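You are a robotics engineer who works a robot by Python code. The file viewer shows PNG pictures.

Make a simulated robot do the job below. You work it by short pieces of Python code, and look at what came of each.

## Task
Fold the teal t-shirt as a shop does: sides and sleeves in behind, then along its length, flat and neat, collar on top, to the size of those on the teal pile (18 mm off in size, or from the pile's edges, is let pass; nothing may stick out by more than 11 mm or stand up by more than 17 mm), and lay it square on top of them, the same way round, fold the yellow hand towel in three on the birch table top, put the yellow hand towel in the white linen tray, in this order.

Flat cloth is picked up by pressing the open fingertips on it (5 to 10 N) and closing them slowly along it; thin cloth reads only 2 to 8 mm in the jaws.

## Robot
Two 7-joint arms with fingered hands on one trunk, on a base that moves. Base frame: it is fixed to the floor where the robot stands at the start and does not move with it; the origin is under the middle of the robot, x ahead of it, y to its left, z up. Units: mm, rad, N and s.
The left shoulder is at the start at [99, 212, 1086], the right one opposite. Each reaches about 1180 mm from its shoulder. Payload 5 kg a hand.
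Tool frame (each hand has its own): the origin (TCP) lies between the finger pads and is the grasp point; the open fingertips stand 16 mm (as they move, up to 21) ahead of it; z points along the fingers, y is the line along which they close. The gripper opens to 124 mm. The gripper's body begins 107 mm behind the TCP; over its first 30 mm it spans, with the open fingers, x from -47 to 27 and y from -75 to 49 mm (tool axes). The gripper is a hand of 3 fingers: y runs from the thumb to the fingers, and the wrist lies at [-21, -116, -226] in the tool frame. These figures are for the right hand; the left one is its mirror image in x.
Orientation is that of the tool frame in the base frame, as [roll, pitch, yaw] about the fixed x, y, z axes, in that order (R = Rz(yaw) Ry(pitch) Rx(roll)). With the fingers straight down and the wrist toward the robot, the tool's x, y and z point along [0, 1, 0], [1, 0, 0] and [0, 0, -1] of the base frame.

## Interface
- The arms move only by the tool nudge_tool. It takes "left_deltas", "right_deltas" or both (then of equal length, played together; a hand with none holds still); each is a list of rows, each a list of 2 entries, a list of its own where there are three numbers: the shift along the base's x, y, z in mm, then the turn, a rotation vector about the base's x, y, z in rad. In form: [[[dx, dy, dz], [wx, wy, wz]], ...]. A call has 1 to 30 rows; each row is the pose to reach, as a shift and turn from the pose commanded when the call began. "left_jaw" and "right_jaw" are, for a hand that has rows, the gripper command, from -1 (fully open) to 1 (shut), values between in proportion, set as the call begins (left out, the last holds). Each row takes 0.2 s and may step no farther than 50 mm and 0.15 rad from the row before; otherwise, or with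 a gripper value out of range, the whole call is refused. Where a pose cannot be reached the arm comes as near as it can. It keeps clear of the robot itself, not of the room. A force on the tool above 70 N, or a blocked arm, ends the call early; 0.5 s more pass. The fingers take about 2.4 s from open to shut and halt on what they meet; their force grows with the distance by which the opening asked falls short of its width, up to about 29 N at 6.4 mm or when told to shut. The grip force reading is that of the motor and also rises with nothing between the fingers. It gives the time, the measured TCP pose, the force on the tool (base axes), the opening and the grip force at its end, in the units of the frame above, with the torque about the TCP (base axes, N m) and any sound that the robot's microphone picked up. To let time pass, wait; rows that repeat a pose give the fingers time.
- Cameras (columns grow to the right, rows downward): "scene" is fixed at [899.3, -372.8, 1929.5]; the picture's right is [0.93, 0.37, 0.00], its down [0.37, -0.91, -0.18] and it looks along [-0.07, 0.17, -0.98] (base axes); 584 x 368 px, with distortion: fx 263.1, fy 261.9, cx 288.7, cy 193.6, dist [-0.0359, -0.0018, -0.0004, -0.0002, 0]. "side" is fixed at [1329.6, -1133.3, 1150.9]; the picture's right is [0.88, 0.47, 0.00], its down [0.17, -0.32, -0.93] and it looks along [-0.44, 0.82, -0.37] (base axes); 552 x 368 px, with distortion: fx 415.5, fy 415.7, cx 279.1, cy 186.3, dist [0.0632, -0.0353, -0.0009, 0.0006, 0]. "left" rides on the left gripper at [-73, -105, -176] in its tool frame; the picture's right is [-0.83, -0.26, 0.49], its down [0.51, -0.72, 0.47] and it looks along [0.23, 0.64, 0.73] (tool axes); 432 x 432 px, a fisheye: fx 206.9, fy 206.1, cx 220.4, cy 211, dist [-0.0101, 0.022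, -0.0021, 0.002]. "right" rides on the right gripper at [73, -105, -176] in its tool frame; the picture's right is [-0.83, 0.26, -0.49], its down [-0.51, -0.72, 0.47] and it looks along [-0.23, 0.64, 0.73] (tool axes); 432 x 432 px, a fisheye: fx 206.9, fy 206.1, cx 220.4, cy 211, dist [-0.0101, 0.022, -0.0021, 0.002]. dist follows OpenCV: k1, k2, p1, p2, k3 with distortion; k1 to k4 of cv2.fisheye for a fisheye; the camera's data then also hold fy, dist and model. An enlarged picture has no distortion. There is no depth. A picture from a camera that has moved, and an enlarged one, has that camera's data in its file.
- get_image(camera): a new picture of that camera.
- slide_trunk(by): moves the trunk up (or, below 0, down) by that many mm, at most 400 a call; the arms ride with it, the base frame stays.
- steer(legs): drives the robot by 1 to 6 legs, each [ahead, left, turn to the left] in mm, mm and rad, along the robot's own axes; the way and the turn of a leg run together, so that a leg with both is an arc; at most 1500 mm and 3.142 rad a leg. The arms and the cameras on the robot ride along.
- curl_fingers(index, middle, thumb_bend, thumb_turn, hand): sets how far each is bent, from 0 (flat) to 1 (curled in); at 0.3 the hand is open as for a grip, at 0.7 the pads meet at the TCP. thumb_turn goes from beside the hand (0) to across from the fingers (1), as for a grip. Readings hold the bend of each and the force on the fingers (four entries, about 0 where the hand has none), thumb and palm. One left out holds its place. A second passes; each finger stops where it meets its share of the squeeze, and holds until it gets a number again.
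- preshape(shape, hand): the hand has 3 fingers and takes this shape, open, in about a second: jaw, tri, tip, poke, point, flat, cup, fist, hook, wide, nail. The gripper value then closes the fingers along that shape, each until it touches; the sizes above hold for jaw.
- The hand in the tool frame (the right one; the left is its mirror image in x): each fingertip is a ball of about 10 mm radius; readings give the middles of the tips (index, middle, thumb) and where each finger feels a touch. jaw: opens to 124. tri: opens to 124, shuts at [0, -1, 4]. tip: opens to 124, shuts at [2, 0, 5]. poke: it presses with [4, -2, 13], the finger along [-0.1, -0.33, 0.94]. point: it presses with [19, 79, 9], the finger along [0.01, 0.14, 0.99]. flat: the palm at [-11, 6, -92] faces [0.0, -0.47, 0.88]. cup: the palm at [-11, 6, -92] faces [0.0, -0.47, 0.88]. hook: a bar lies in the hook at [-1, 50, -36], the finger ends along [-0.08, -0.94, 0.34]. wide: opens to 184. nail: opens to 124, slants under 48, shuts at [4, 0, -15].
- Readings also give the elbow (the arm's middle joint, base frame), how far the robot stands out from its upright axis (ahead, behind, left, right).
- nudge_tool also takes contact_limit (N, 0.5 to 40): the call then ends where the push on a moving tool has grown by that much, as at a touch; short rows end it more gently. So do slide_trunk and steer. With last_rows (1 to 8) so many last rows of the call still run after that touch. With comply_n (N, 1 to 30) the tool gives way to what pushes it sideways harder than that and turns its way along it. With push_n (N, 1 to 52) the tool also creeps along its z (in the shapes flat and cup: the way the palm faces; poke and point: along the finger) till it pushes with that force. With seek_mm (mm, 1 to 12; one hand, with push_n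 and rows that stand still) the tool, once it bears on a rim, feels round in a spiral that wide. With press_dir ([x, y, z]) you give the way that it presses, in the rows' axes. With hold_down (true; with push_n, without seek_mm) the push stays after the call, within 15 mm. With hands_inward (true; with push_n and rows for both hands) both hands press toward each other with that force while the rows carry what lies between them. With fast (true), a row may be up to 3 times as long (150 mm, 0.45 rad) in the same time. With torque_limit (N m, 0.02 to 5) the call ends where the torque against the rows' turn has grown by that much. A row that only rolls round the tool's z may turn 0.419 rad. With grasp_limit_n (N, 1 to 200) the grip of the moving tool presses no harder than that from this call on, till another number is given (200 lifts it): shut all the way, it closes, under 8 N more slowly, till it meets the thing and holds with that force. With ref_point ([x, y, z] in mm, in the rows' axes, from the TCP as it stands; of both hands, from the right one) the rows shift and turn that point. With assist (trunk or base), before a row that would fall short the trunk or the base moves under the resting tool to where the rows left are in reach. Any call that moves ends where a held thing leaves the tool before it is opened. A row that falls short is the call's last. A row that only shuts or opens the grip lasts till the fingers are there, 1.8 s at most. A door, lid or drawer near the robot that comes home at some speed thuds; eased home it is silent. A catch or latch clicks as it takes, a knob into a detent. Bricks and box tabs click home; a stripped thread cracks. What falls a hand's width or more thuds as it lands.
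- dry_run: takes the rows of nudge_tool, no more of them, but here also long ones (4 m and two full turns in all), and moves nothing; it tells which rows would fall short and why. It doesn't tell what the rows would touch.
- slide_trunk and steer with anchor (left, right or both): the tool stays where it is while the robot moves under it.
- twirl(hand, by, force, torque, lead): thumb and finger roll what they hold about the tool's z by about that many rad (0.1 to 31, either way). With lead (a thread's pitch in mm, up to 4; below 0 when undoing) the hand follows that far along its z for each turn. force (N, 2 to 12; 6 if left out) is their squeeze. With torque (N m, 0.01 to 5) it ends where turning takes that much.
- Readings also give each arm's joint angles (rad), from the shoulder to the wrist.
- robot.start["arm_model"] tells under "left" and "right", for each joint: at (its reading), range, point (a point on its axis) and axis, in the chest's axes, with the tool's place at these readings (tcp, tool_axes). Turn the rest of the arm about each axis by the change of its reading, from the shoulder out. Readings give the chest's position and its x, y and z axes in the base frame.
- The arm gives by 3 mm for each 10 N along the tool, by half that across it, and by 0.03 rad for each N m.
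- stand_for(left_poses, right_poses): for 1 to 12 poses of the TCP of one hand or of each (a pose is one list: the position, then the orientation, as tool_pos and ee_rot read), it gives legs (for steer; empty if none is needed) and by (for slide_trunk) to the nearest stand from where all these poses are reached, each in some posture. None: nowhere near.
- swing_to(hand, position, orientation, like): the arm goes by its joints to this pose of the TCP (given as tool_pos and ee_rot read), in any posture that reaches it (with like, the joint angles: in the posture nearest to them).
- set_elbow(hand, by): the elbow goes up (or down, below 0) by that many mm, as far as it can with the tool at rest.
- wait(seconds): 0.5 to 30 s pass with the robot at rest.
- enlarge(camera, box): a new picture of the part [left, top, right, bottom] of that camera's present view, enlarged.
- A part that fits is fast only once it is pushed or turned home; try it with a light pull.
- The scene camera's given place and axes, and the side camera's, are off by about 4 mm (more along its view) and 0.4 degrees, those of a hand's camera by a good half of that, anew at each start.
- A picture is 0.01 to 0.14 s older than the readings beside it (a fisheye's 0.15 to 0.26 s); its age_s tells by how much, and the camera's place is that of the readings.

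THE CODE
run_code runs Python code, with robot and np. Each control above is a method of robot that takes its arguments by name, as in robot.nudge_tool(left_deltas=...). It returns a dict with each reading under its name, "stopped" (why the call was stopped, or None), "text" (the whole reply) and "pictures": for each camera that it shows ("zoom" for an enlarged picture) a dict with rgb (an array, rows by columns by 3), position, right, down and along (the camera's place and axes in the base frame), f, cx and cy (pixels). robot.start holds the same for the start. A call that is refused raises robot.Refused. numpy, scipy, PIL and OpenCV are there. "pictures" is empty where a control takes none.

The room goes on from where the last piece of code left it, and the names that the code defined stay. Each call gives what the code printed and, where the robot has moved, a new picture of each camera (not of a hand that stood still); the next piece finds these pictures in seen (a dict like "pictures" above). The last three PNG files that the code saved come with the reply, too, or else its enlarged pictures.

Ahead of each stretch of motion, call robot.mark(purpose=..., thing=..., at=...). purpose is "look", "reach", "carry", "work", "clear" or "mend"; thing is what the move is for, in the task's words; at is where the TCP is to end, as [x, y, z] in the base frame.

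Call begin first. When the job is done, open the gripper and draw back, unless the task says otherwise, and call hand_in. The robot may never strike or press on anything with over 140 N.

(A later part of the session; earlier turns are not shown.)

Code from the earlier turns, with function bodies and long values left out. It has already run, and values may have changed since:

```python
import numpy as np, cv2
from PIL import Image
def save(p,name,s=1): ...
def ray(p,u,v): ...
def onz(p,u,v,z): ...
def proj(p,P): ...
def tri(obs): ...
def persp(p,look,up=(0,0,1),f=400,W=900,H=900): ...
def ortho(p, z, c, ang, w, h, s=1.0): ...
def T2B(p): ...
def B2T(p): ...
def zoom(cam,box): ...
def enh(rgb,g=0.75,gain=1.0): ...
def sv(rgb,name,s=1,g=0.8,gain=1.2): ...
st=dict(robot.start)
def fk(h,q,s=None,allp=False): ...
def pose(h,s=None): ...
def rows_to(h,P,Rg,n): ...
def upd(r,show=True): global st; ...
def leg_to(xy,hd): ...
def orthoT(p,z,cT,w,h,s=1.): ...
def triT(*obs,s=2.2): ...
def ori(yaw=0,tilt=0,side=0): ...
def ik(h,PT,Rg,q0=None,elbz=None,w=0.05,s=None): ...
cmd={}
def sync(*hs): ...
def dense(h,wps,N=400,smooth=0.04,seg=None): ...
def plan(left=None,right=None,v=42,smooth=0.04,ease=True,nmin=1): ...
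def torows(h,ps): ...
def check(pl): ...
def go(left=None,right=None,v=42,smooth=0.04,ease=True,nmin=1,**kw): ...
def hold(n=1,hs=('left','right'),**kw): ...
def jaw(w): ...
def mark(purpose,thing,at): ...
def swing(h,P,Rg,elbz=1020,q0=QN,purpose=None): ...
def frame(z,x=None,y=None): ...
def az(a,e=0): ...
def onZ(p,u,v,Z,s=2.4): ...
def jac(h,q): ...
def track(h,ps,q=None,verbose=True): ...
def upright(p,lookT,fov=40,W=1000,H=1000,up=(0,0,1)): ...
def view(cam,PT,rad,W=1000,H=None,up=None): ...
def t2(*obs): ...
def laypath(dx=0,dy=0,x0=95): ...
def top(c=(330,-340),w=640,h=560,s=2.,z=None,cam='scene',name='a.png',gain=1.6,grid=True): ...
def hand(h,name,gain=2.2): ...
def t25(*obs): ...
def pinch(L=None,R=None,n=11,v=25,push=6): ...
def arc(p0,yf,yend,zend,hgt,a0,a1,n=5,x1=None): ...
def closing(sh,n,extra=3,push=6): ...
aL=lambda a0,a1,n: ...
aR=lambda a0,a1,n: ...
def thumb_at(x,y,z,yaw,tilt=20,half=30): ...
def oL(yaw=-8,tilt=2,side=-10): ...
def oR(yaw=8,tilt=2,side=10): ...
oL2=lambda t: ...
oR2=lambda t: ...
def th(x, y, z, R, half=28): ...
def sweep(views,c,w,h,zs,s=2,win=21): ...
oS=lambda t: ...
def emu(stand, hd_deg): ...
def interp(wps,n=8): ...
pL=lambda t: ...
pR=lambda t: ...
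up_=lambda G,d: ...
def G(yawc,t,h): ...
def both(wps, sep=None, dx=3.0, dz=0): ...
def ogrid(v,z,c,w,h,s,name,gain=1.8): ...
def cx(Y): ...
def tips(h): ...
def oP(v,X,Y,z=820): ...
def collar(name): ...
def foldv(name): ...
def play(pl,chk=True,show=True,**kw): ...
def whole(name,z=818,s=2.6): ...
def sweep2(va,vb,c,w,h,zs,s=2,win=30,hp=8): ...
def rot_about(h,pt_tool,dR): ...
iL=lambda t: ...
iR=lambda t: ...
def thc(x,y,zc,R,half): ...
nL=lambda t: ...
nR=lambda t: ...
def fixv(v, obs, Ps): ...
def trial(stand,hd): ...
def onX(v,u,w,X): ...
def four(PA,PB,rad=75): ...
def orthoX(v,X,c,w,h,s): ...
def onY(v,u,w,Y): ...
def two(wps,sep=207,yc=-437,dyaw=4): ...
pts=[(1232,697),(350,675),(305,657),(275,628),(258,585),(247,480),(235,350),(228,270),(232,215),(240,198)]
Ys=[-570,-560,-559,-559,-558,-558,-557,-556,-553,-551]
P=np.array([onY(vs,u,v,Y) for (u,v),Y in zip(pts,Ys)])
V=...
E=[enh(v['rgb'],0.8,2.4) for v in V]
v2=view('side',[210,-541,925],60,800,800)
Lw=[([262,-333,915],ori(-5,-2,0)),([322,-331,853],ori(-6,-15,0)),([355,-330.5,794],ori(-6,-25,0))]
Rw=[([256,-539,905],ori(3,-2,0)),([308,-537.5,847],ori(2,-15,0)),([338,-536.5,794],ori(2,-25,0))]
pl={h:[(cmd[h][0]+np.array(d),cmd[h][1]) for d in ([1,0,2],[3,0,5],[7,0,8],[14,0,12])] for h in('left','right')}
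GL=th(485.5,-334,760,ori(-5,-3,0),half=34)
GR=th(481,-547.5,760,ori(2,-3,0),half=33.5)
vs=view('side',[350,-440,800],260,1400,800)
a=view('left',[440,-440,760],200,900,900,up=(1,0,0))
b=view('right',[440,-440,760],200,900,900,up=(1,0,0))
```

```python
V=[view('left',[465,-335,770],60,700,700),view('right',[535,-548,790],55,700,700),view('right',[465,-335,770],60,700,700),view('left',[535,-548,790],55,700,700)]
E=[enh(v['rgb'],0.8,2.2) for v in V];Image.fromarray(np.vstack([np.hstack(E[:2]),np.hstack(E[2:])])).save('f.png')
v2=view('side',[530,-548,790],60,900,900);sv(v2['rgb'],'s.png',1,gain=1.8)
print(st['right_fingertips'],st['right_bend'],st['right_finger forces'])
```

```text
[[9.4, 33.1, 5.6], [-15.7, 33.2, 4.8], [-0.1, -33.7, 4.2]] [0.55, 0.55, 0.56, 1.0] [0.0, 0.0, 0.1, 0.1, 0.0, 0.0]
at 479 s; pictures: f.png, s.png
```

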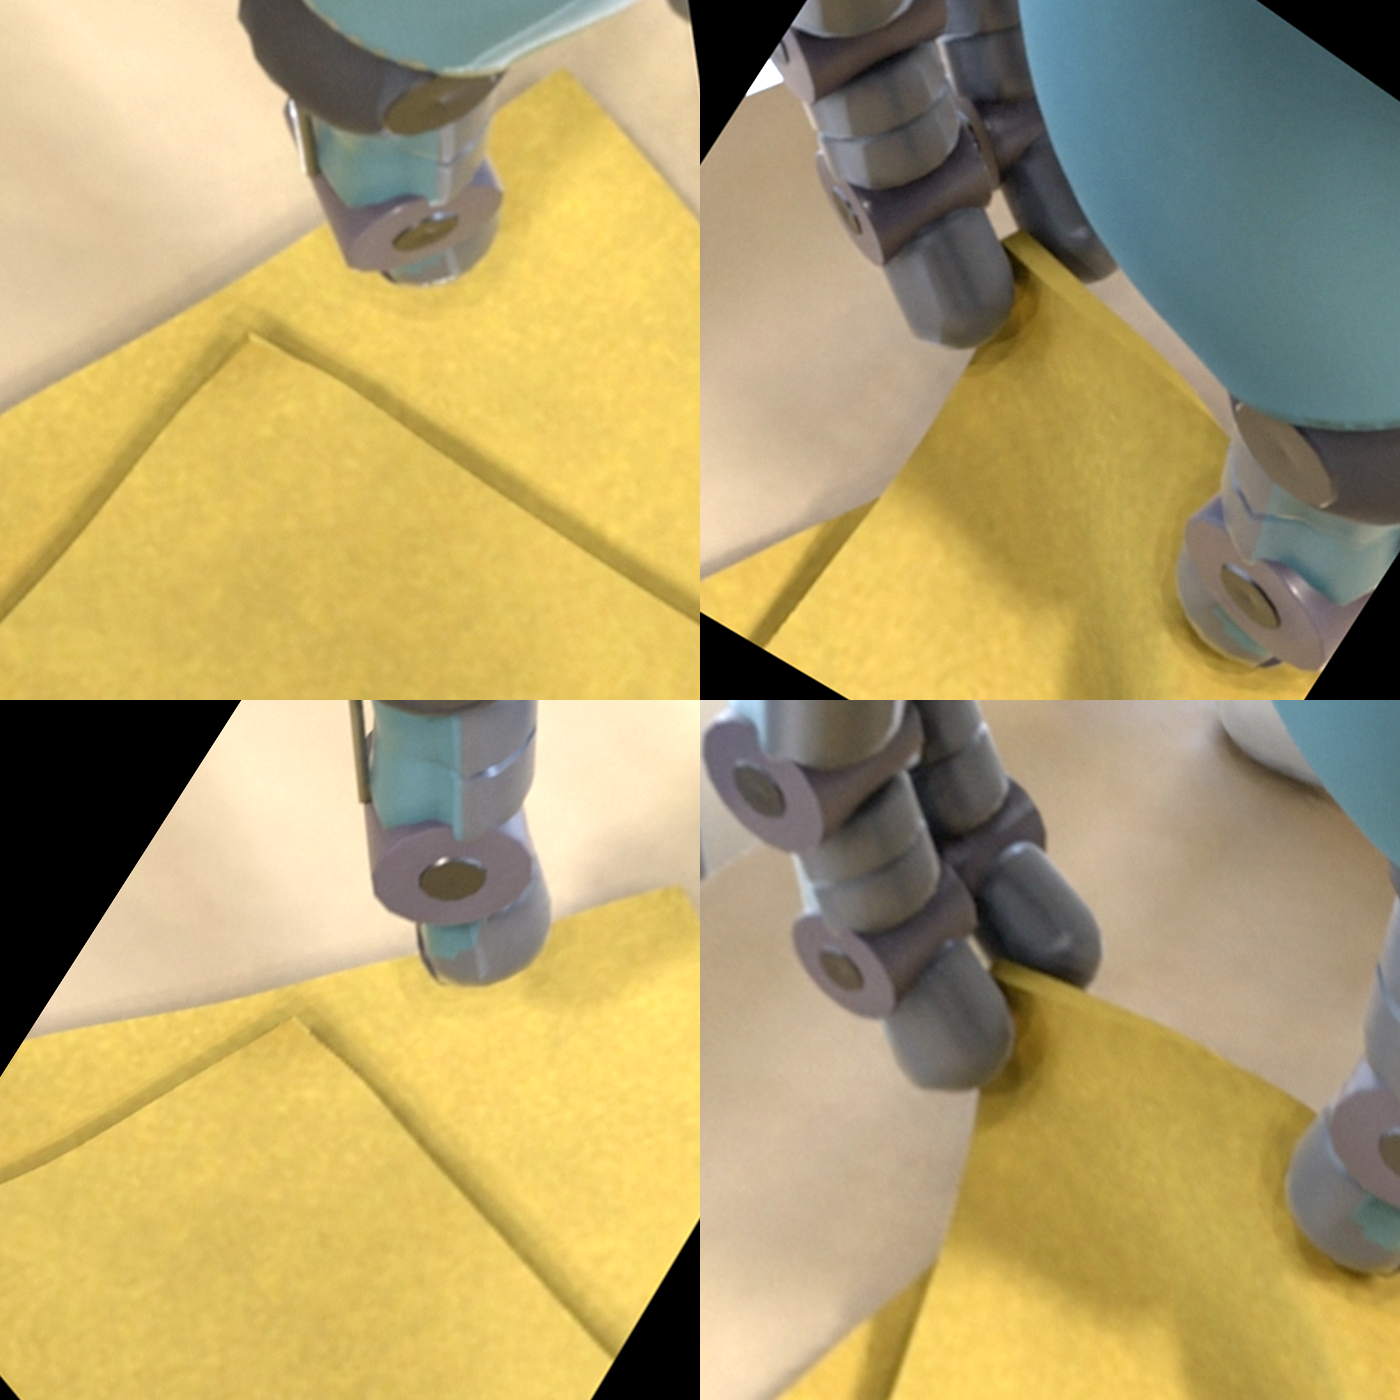

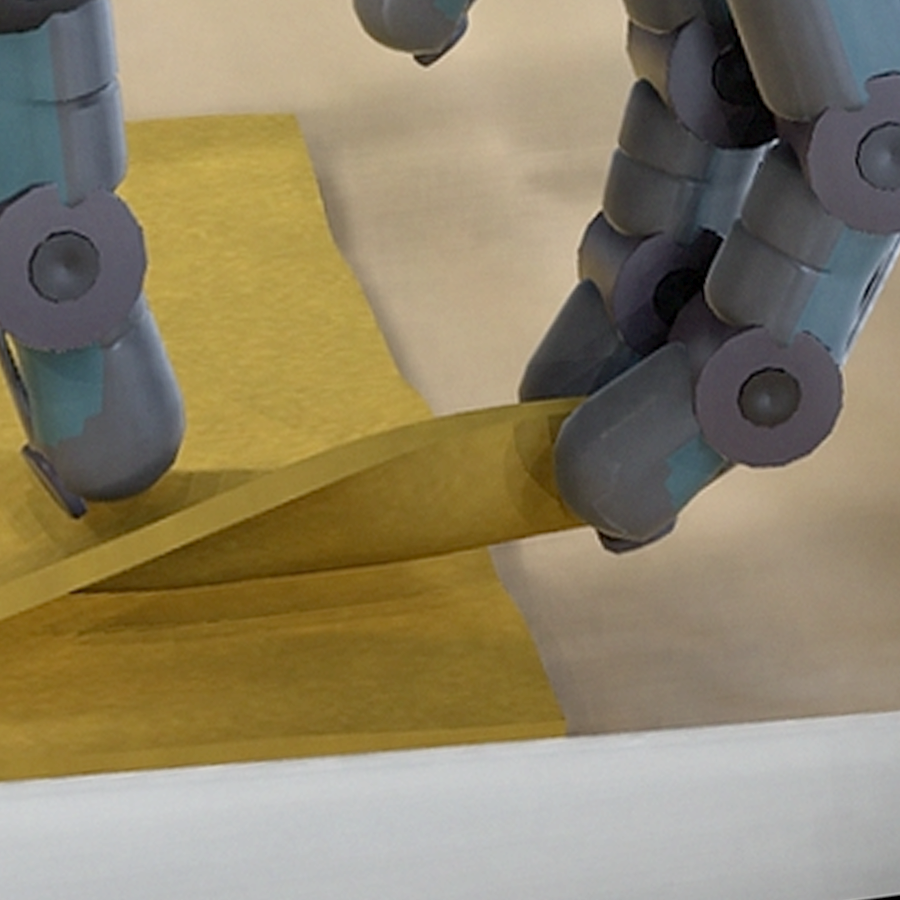

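```python
mark('mend','yellow hand towel',[405,-546,830])
go(right=[([480,-546,860],ori(2,-3,0)),([430,-546,868],ori(2,-3,0)),([402,-546,835],ori(2,-3,0))],v=30,show=False)
r=robot.curl_fingers(index=0.36,hand='right');upd(r);print(st['right_fingertips'])
v2=view('side',[430,-548,800],130,1200,900);sv(v2['rgb'],'s.png',1,gain=1.8)
T1=top((380,-440),460,460,2,764,'scene','t.png')
v=view('left',[430,-548,800],110,900,900);sv(v['rgb'],'l.png',1,gain=2.2)
```

```text
t 481.7 stopped: None
  left T [ 517.5 -337.1  804.2] F [ 0.1 -0.2 -0.1] w 45.5 gf 0.1 ff [0.1, 0.0, 0.0, 0.0, 0.0, 0.0] elb [  -7. -173. 1042.] q [1.04, 0.56, -0.72, 1.24, 0.65, -1.04, 0.32]
  right T [ 402.7 -547.   833.3] F [ 0.7 -0.2  0.3] w 81.3 gf 0.1 ff [0.0, 0.0, 0.0, 0.1, 0.1, 0.1] elb [  47. -934. 1030.] q [1.14, 0.28, -1.12, 1.52, 0.37, -1.37, 1.01]
  | stops so far: 1, the hardest at 94 N
[[8.5, 62.5, 5.1], [-15.7, 33.2, 4.8], [-0.1, -33.7, 4.2]]
at 482 s; pictures: scene, right, side, s.png, t.png, l.png
```

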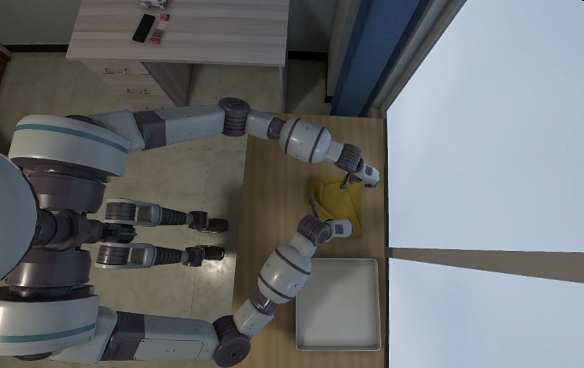

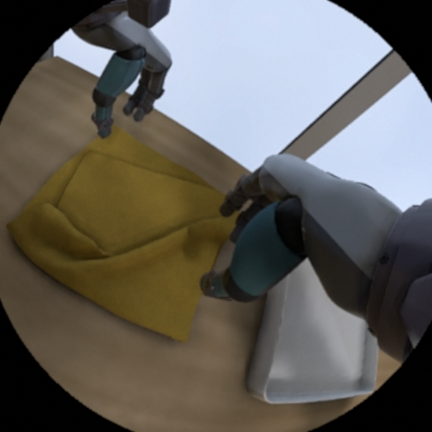

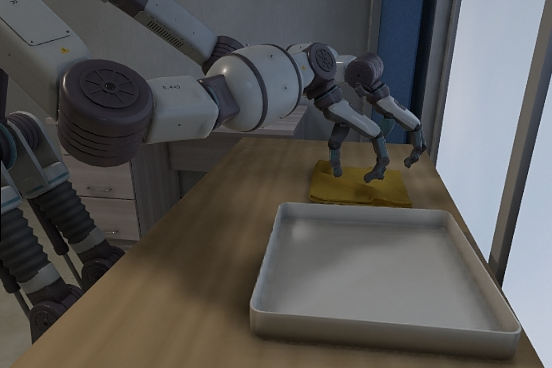

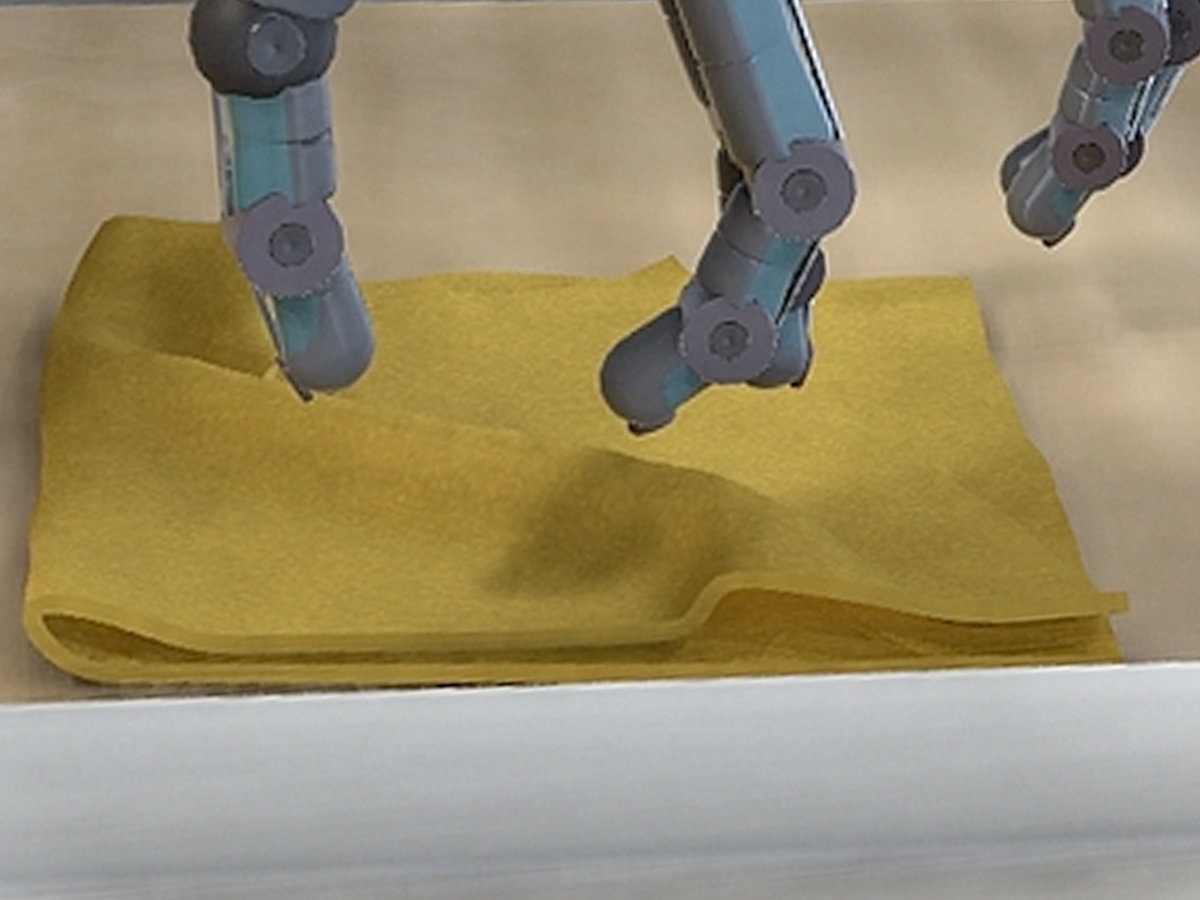

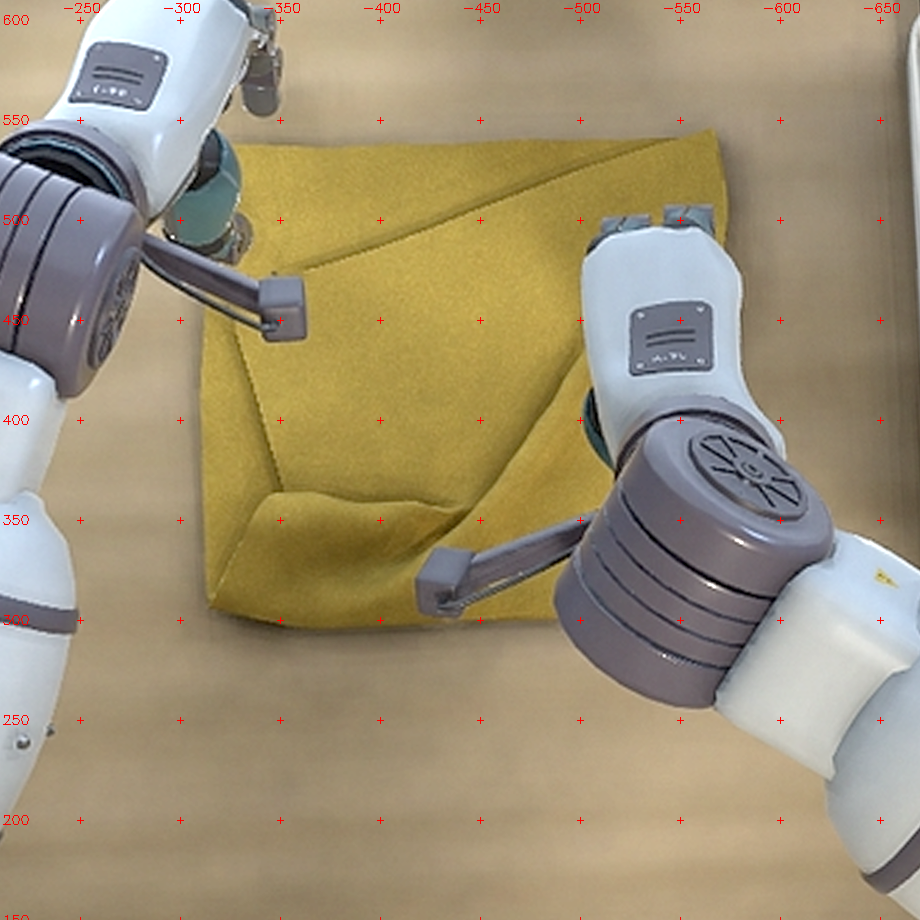

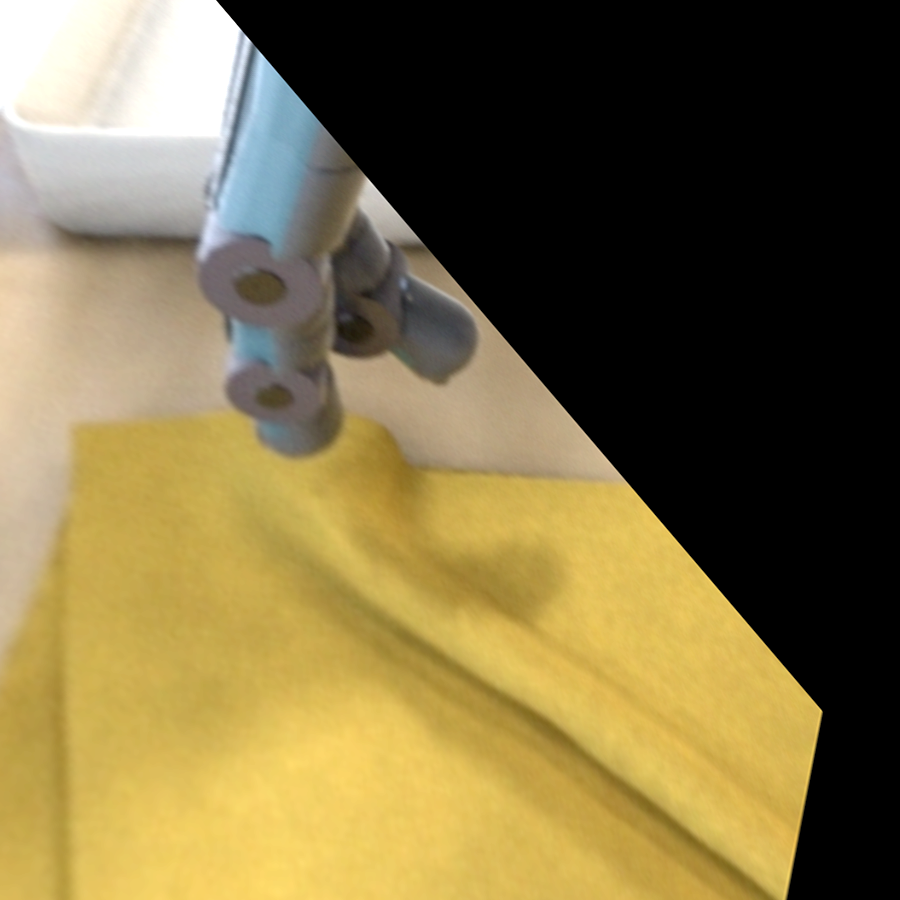

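```python
GL=th(418.5,-361,764,ori(21,-3.4,0),half=34);GR=th(491,-556,770,ori(10,-4,0),half=33.5)
print(GL[0],GR[0])
mark('mend','yellow hand towel',GR[0])
pl=plan(left=[([490,-343,815],ori(6,-3,0)),up_(GL,26)],right=[([470,-548,836],ori(6,-3,0)),up_(GR,32)],v=30)
track('left',pl['left']);track('right',pl['right'])
play(pl,right_jaw=jaw(46))
print(tips('left'),tips('right'))
V=four([455,-345,768],[525,-548,775],rad=65)
v2=view('side',[490,-548,785],100,1200,800);sv(v2['rgb'],'s.png',1,gain=1.8)
```

```text
[np.float64(450.4073326643333), np.float64(-348.7519225362517), np.float64(782.2695806501266)] [np.float64(524.1854820272056), np.float64(-550.1485041507879), np.float64(787.9039517386658)]
left end q [0.9, 0.57, -0.67, 1.51, 0.33, -1.33, 0.91] elb [ -48. -168. 1007.] min elb z 1007 max err 0.0
right end q [1.28, 0.15, -1.11, 1.07, 0.55, -1.1, 0.68] elb [  93. -875. 1078.] min elb z 1036 max err 0.0
t 483.7 stopped: None
  left T [ 451.6 -347.7  808. ] F [-0.1  0.1 -0.1] w 45.5 gf 0.0 ff [0.1, 0.1, 0.1, 0.0, 0.0, 0.0] elb [ -43. -170. 1008.] q [0.91, 0.57, -0.67, 1.5, 0.34, -1.33, 0.91]
  right T [ 526.  -549.5  817.8] F [0.7 0.  0.5] w 46.3 gf 0.1 ff [0.1, 0.1, 0.0, 0.0, 0.0, 0.1] elb [  91. -871. 1077.] q [1.27, 0.15, -1.1, 1.06, 0.55, -1.09, 0.67]
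  | left joints allow a turn about the tool's z of: [2.443, -0.698] | right joints allow a turn about the tool's z of: [1.222, -1.222] | stops so far: 1, the hardest at 94 N
[[485.0, -344.0, 802.0], [477.0, -322.0, 801.0], [420.0, -360.0, 807.0]] [[556.0, -536.0, 810.0], [561.0, -559.0, 811.0], [492.0, -555.0, 817.0]]
at 484 s; pictures: scene, right, left, side, f.png, s.png
```

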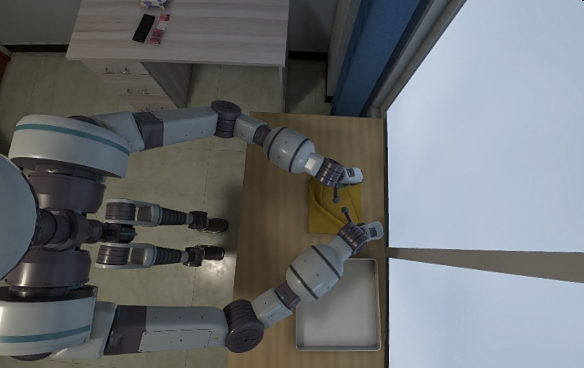

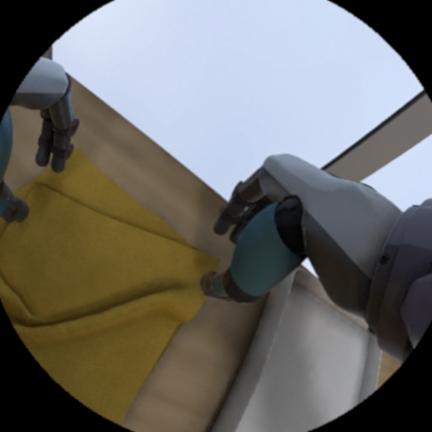

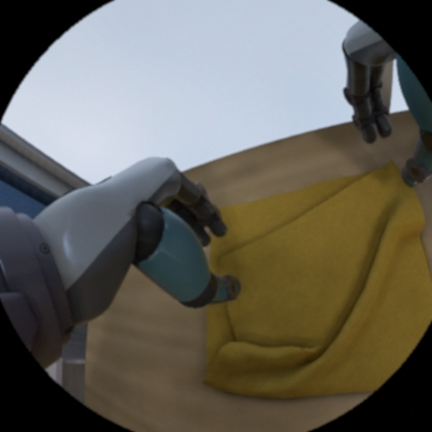

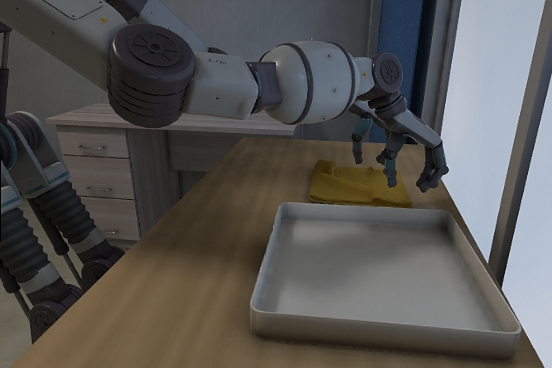

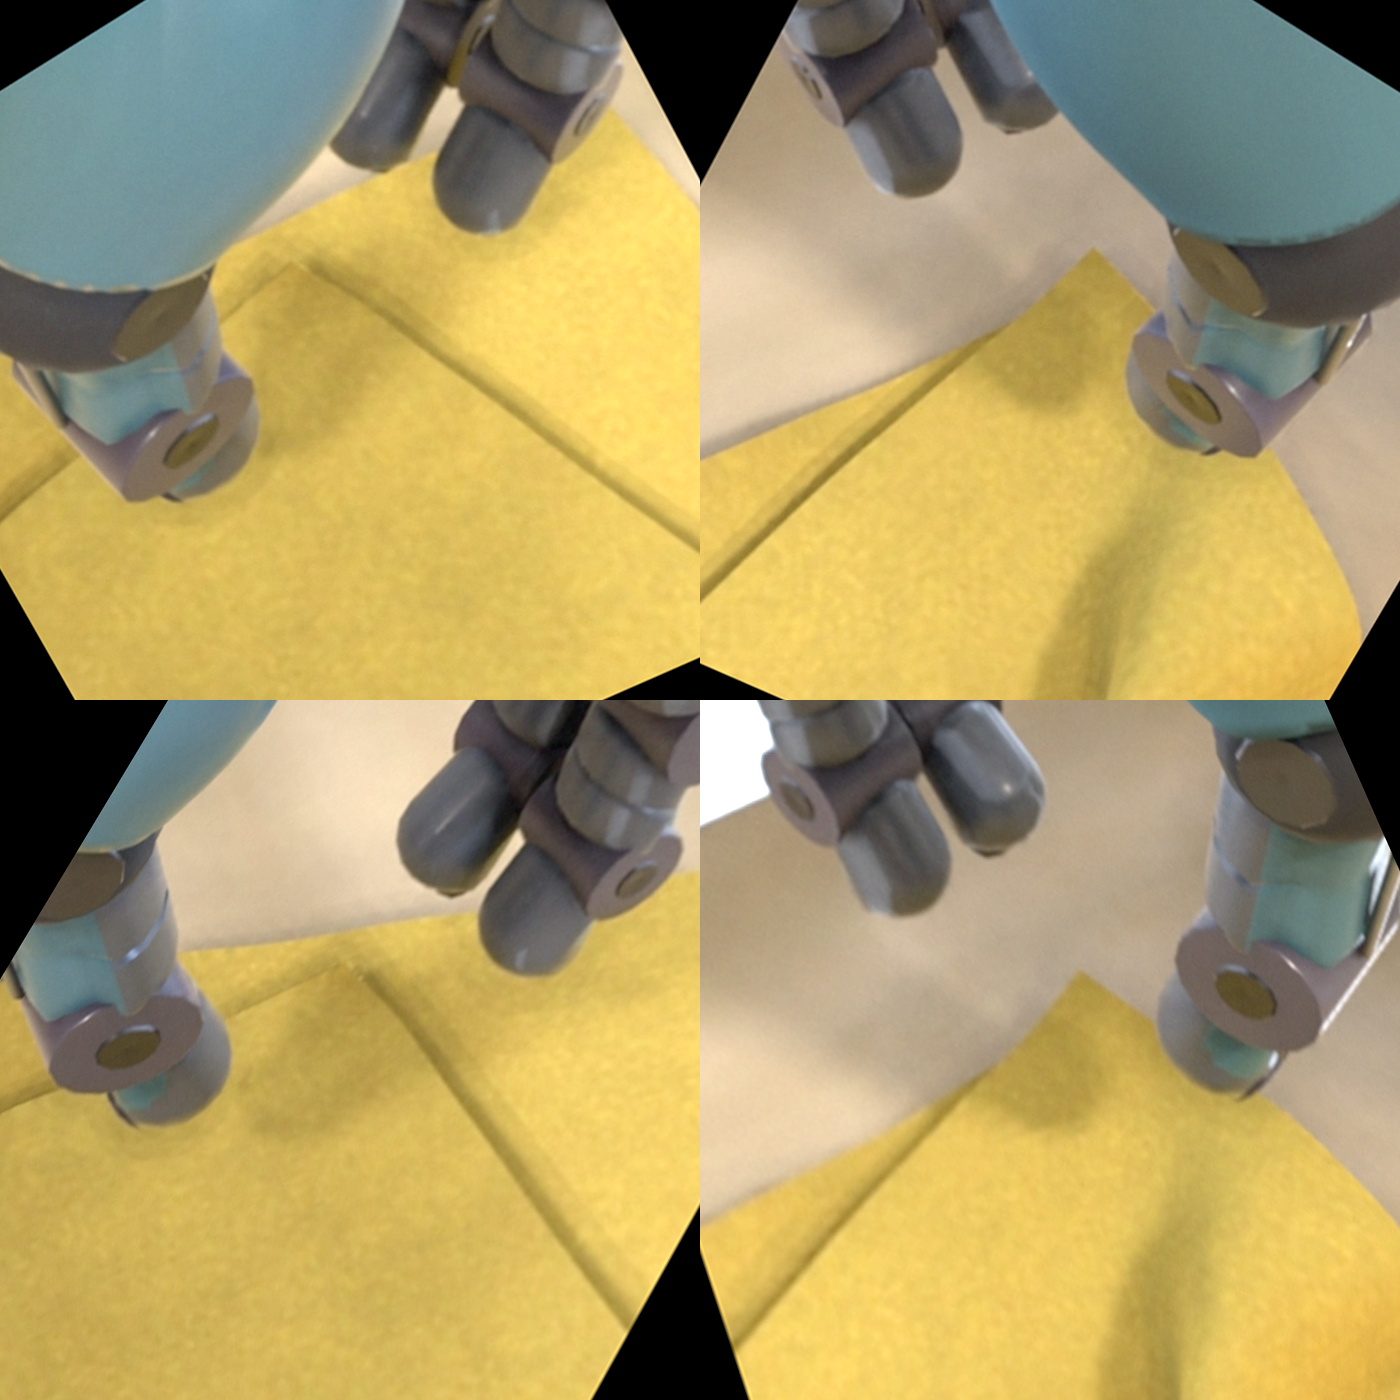

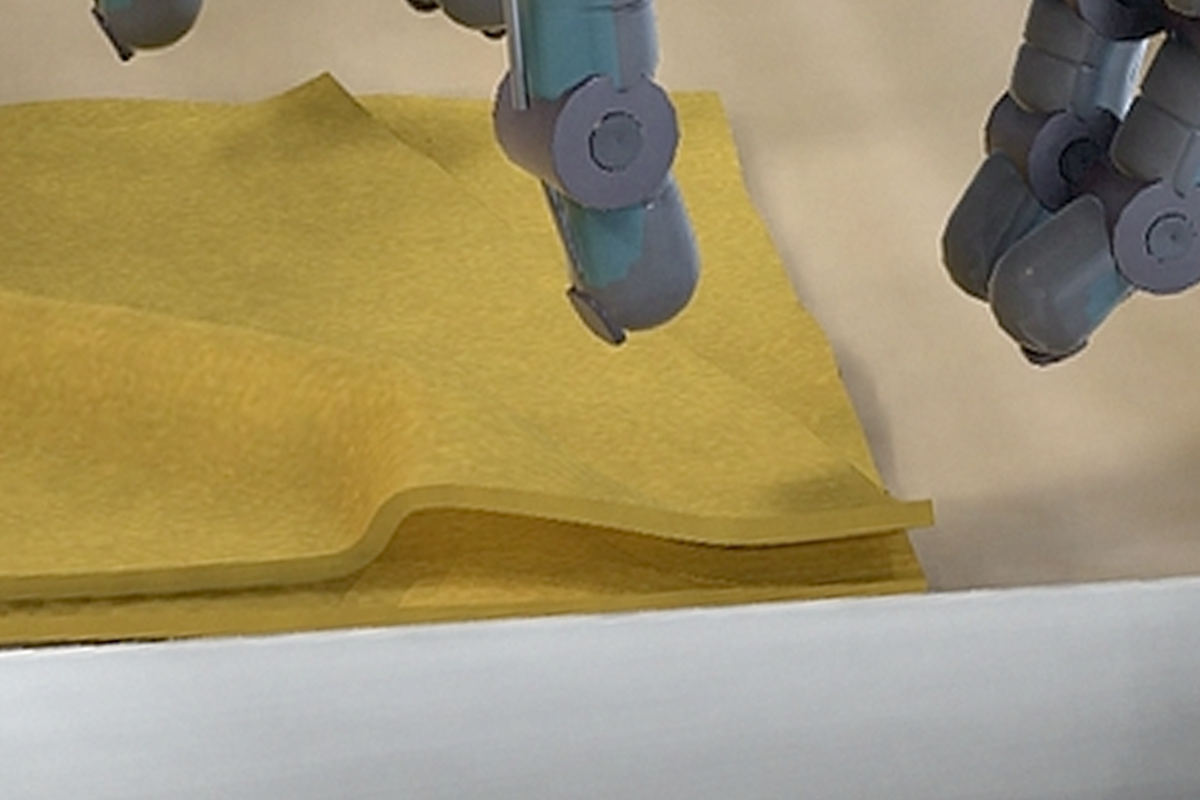

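```python
print('A',t2((V[0],296,260),(V[2],351,264)),t2((V[0],296,260),(V[2],351,264),(v2,328,73)))
print('B',t2((V[1],393,247),(V[3],381,269)),t2((V[1],393,247),(V[3],381,269),(v2,931,500)))
print('lower corner',onY(v2,925,582,-570),onY(v2,931,500,-566),onY(v2,740,520,-572),onY(v2,440,486,-572))
for nm,va,vb,c in(('A',V[0],V[2],(450,-350)),('B',V[1],V[3],(515,-540))):
    Z,C=sweep2(va,vb,c,80,80,np.arange(750,795,.5),s=4,win=24,hp=10)
    print(nm,'  ',np.arange(c[1]+35,c[1]-40,-10))
    for i,row in enumerate(np.where(C>0.4,Z,0)[20::40,20::40].round().astype(int)): print('%3d'%(c[0]+35-10*i),row)
Image.fromarray(np.hstack([ogrid(V[0],766,(450,-345),90,100,6,None,gain=1.8),ogrid(V[1],770,(520,-545),90,100,6,None,gain=1.8)])).save('o.png')
```

```text
A (array([ 462.7, -310.9,  747.8]), [0.1, 0.1]) (array([ 458.4, -324.4,  769. ]), [2.5, 1.9, 1.4])
B (array([ 544.8, -568.9,  766.2]), [1.2, 1.2]) (array([ 542.2, -566.7,  771.6]), [0.8, 1.9, 1.1])
lower corner [ 541.8 -570.   758.9] [ 543.2 -566.   771.9] [ 510.5 -572.   772.3] [ 461.2 -572.   780.6]
A    [-315 -325 -335 -345 -355 -365 -375 -385]
485 [780 782 774 780 750 750 750   0]
475 [776 778 780 784 750 750 750 752]
465 [750 750 794 750 750 750 750   0]
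455 [752 752 750 750 750   0   0   0]
445 [750 750   0 750 750   0   0   0]
435 [  0   0   0 794 780   0   0   0]
425 [  0   0   0   0 780 781   0   0]
415 [  0   0   0 772   0 784   0   0]
B    [-505 -515 -525 -535 -545 -555 -565 -575]
550 [  0 758   0 750   0 750   0 764]
540 [781 750 750 750   0   0   0 756]
530 [  0   0 750 752 756 762 762   0]
520 [  0   0   0 760 756 776 794 782]
510 [  0   0   0   0 790 761   0 776]
500 [  0   0   0   0 752   0 776   0]
490 [761   0   0   0 750 760   0 794]
480 [763 758 790 766 794 792   0 776]
at 484 s; pictures: o.png
```

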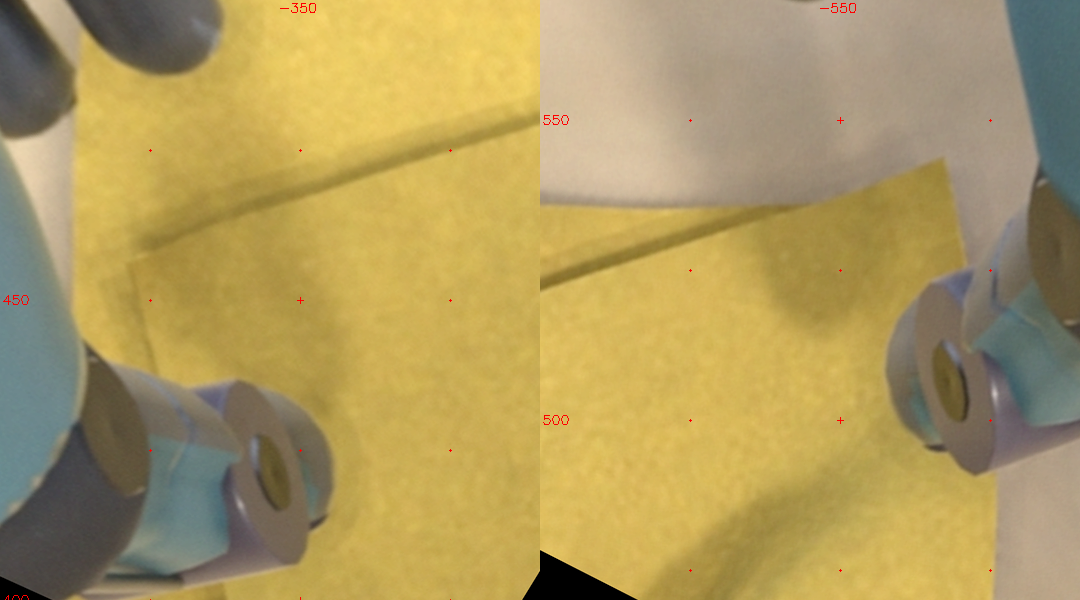

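```python
GL=th(415.5,-361,764,ori(21,-3.2,0),half=34);GR=th(486.5,-560,764.5,ori(12,-5.2,0),half=33.5)
go(left=[GL],right=[GR],v=12,show=False)
print(tips('left'),tips('right'),st['left_force'],st['right_force'])
hold(4,push_n=1.5,show=False)
print(tips('left'),tips('right'),st['left_force'],st['right_force'],st.get('left_mean force'),st.get('right_mean force'),st['left_finger forces'],st['right_finger forces'])
V=four([450,-348,768],[522,-552,772],rad=60)
v2=view('side',[490,-548,785],100,1200,800);sv(v2['rgb'],'s.png',1,gain=1.8)
```

```text
[[482.0, -345.0, 776.0], [473.0, -324.0, 775.0], [417.0, -362.0, 781.0]] [[547.0, -539.0, 775.0], [554.0, -563.0, 775.0], [485.0, -561.0, 783.0]] [0.8, 0.1, 0.4] [0.4, 0.2, 0.0]
[[480.0, -346.0, 774.0], [472.0, -325.0, 775.0], [416.0, -363.0, 780.0]] [[547.0, -539.0, 773.0], [553.0, -563.0, 773.0], [484.0, -561.0, 781.0]] [0.3, 0.6, 2.6] [0.2, 0.1, 0.5] [0.23, 0.2, 1.45] [-0.04, -0.12, 0.14] [0.1, 0.1, 0.1, 0.0, 0.0, 0.0] [0.0, 0.1, 0.0, 0.0, 0.1, 0.1]
at 487 s; pictures: scene, right, left, side, f.png, s.png
```

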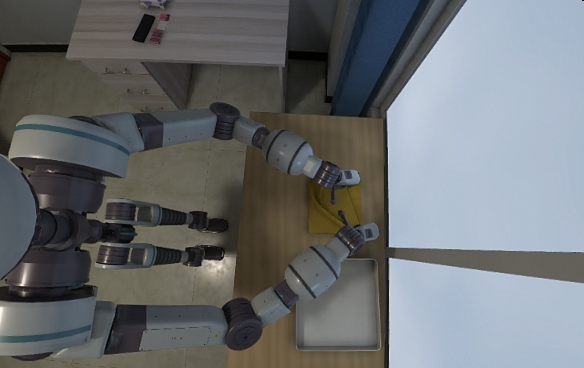

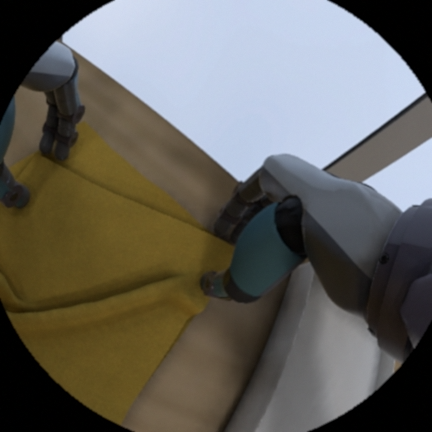

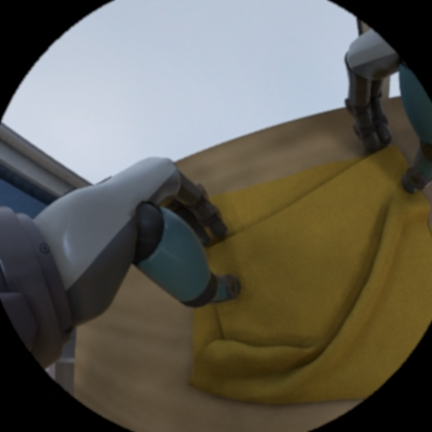

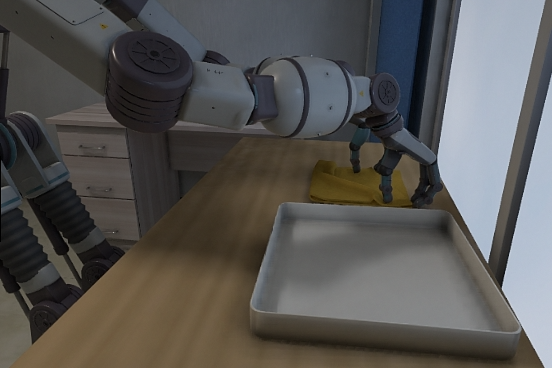

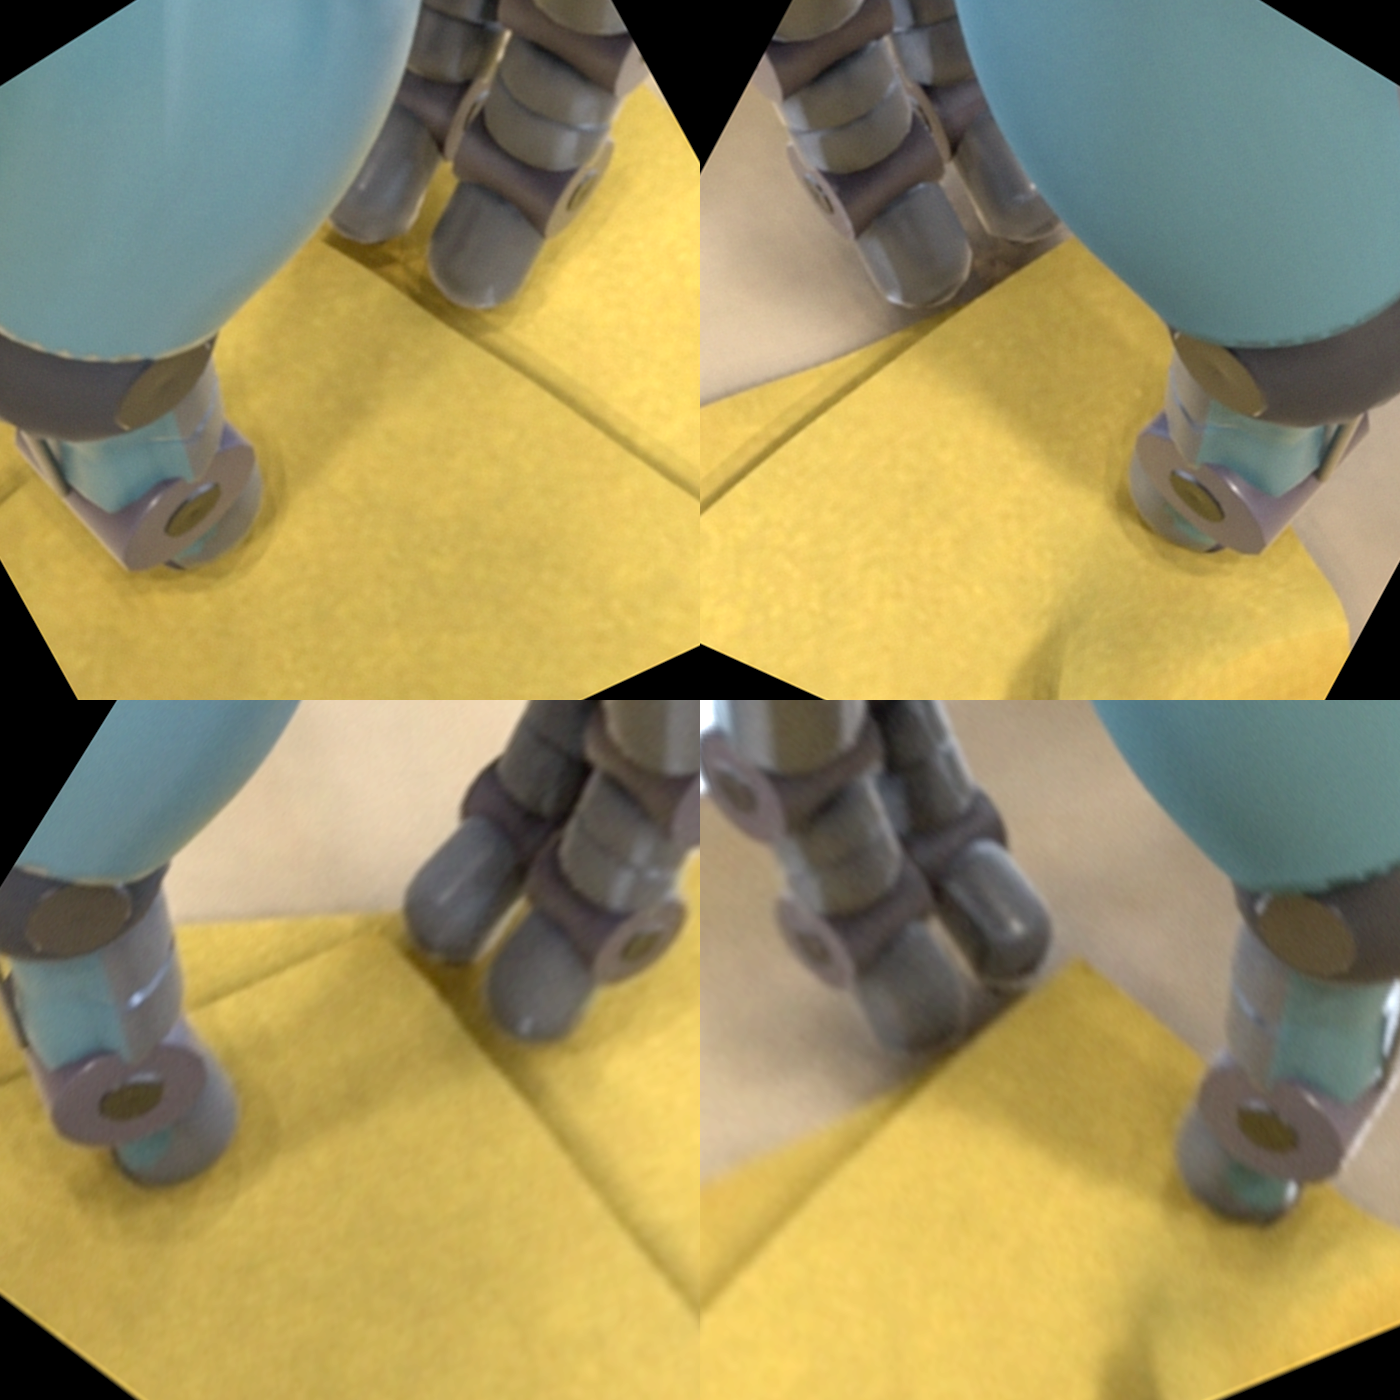

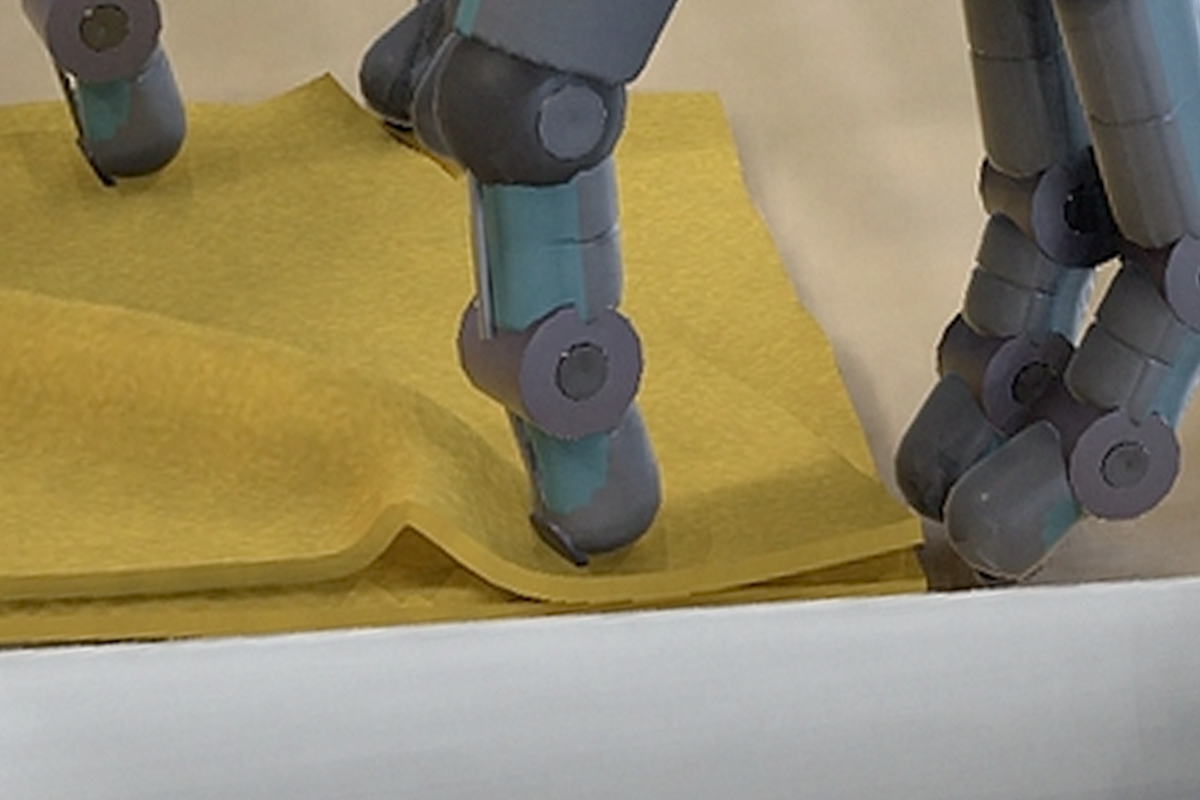

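```python
pL_,rL=cmd['left'];pR_,rR=cmd['right']
pl={'left':[(pL_+np.r_[az(21)[:2]*d,0],rL) for d in (4,9,14,15,15)],'right':[(pR_+np.r_[az(12)[:2]*d,0],rR) for d in (4,9,14,15,15)]}
play(pl,chk=False,show=False,left_jaw=jaw(16),right_jaw=jaw(16),push_n=1.5)
print(tips('left'),tips('right'),st['left_force'],st['right_force'],st['left_finger forces'],st['right_finger forces'])
V=four([462,-343,770],[535,-552,772],rad=55)
v2=view('side',[500,-548,785],90,1200,800);sv(v2['rgb'],'s.png',1,gain=1.8)
```

```text
[[474.0, -348.0, 776.0], [468.0, -325.0, 776.0], [448.0, -350.0, 779.0]] [[541.0, -540.0, 775.0], [547.0, -564.0, 776.0], [520.0, -552.0, 779.0]] [0.1, -0.4, -0.1] [0.8, 0.0, 0.4] [0.0, 0.1, 0.0, 0.0, 0.0, 0.0] [0.1, 0.1, 0.1, 0.0, 0.1, 0.0]
at 488 s; pictures: scene, right, left, side, f.png, s.png
```

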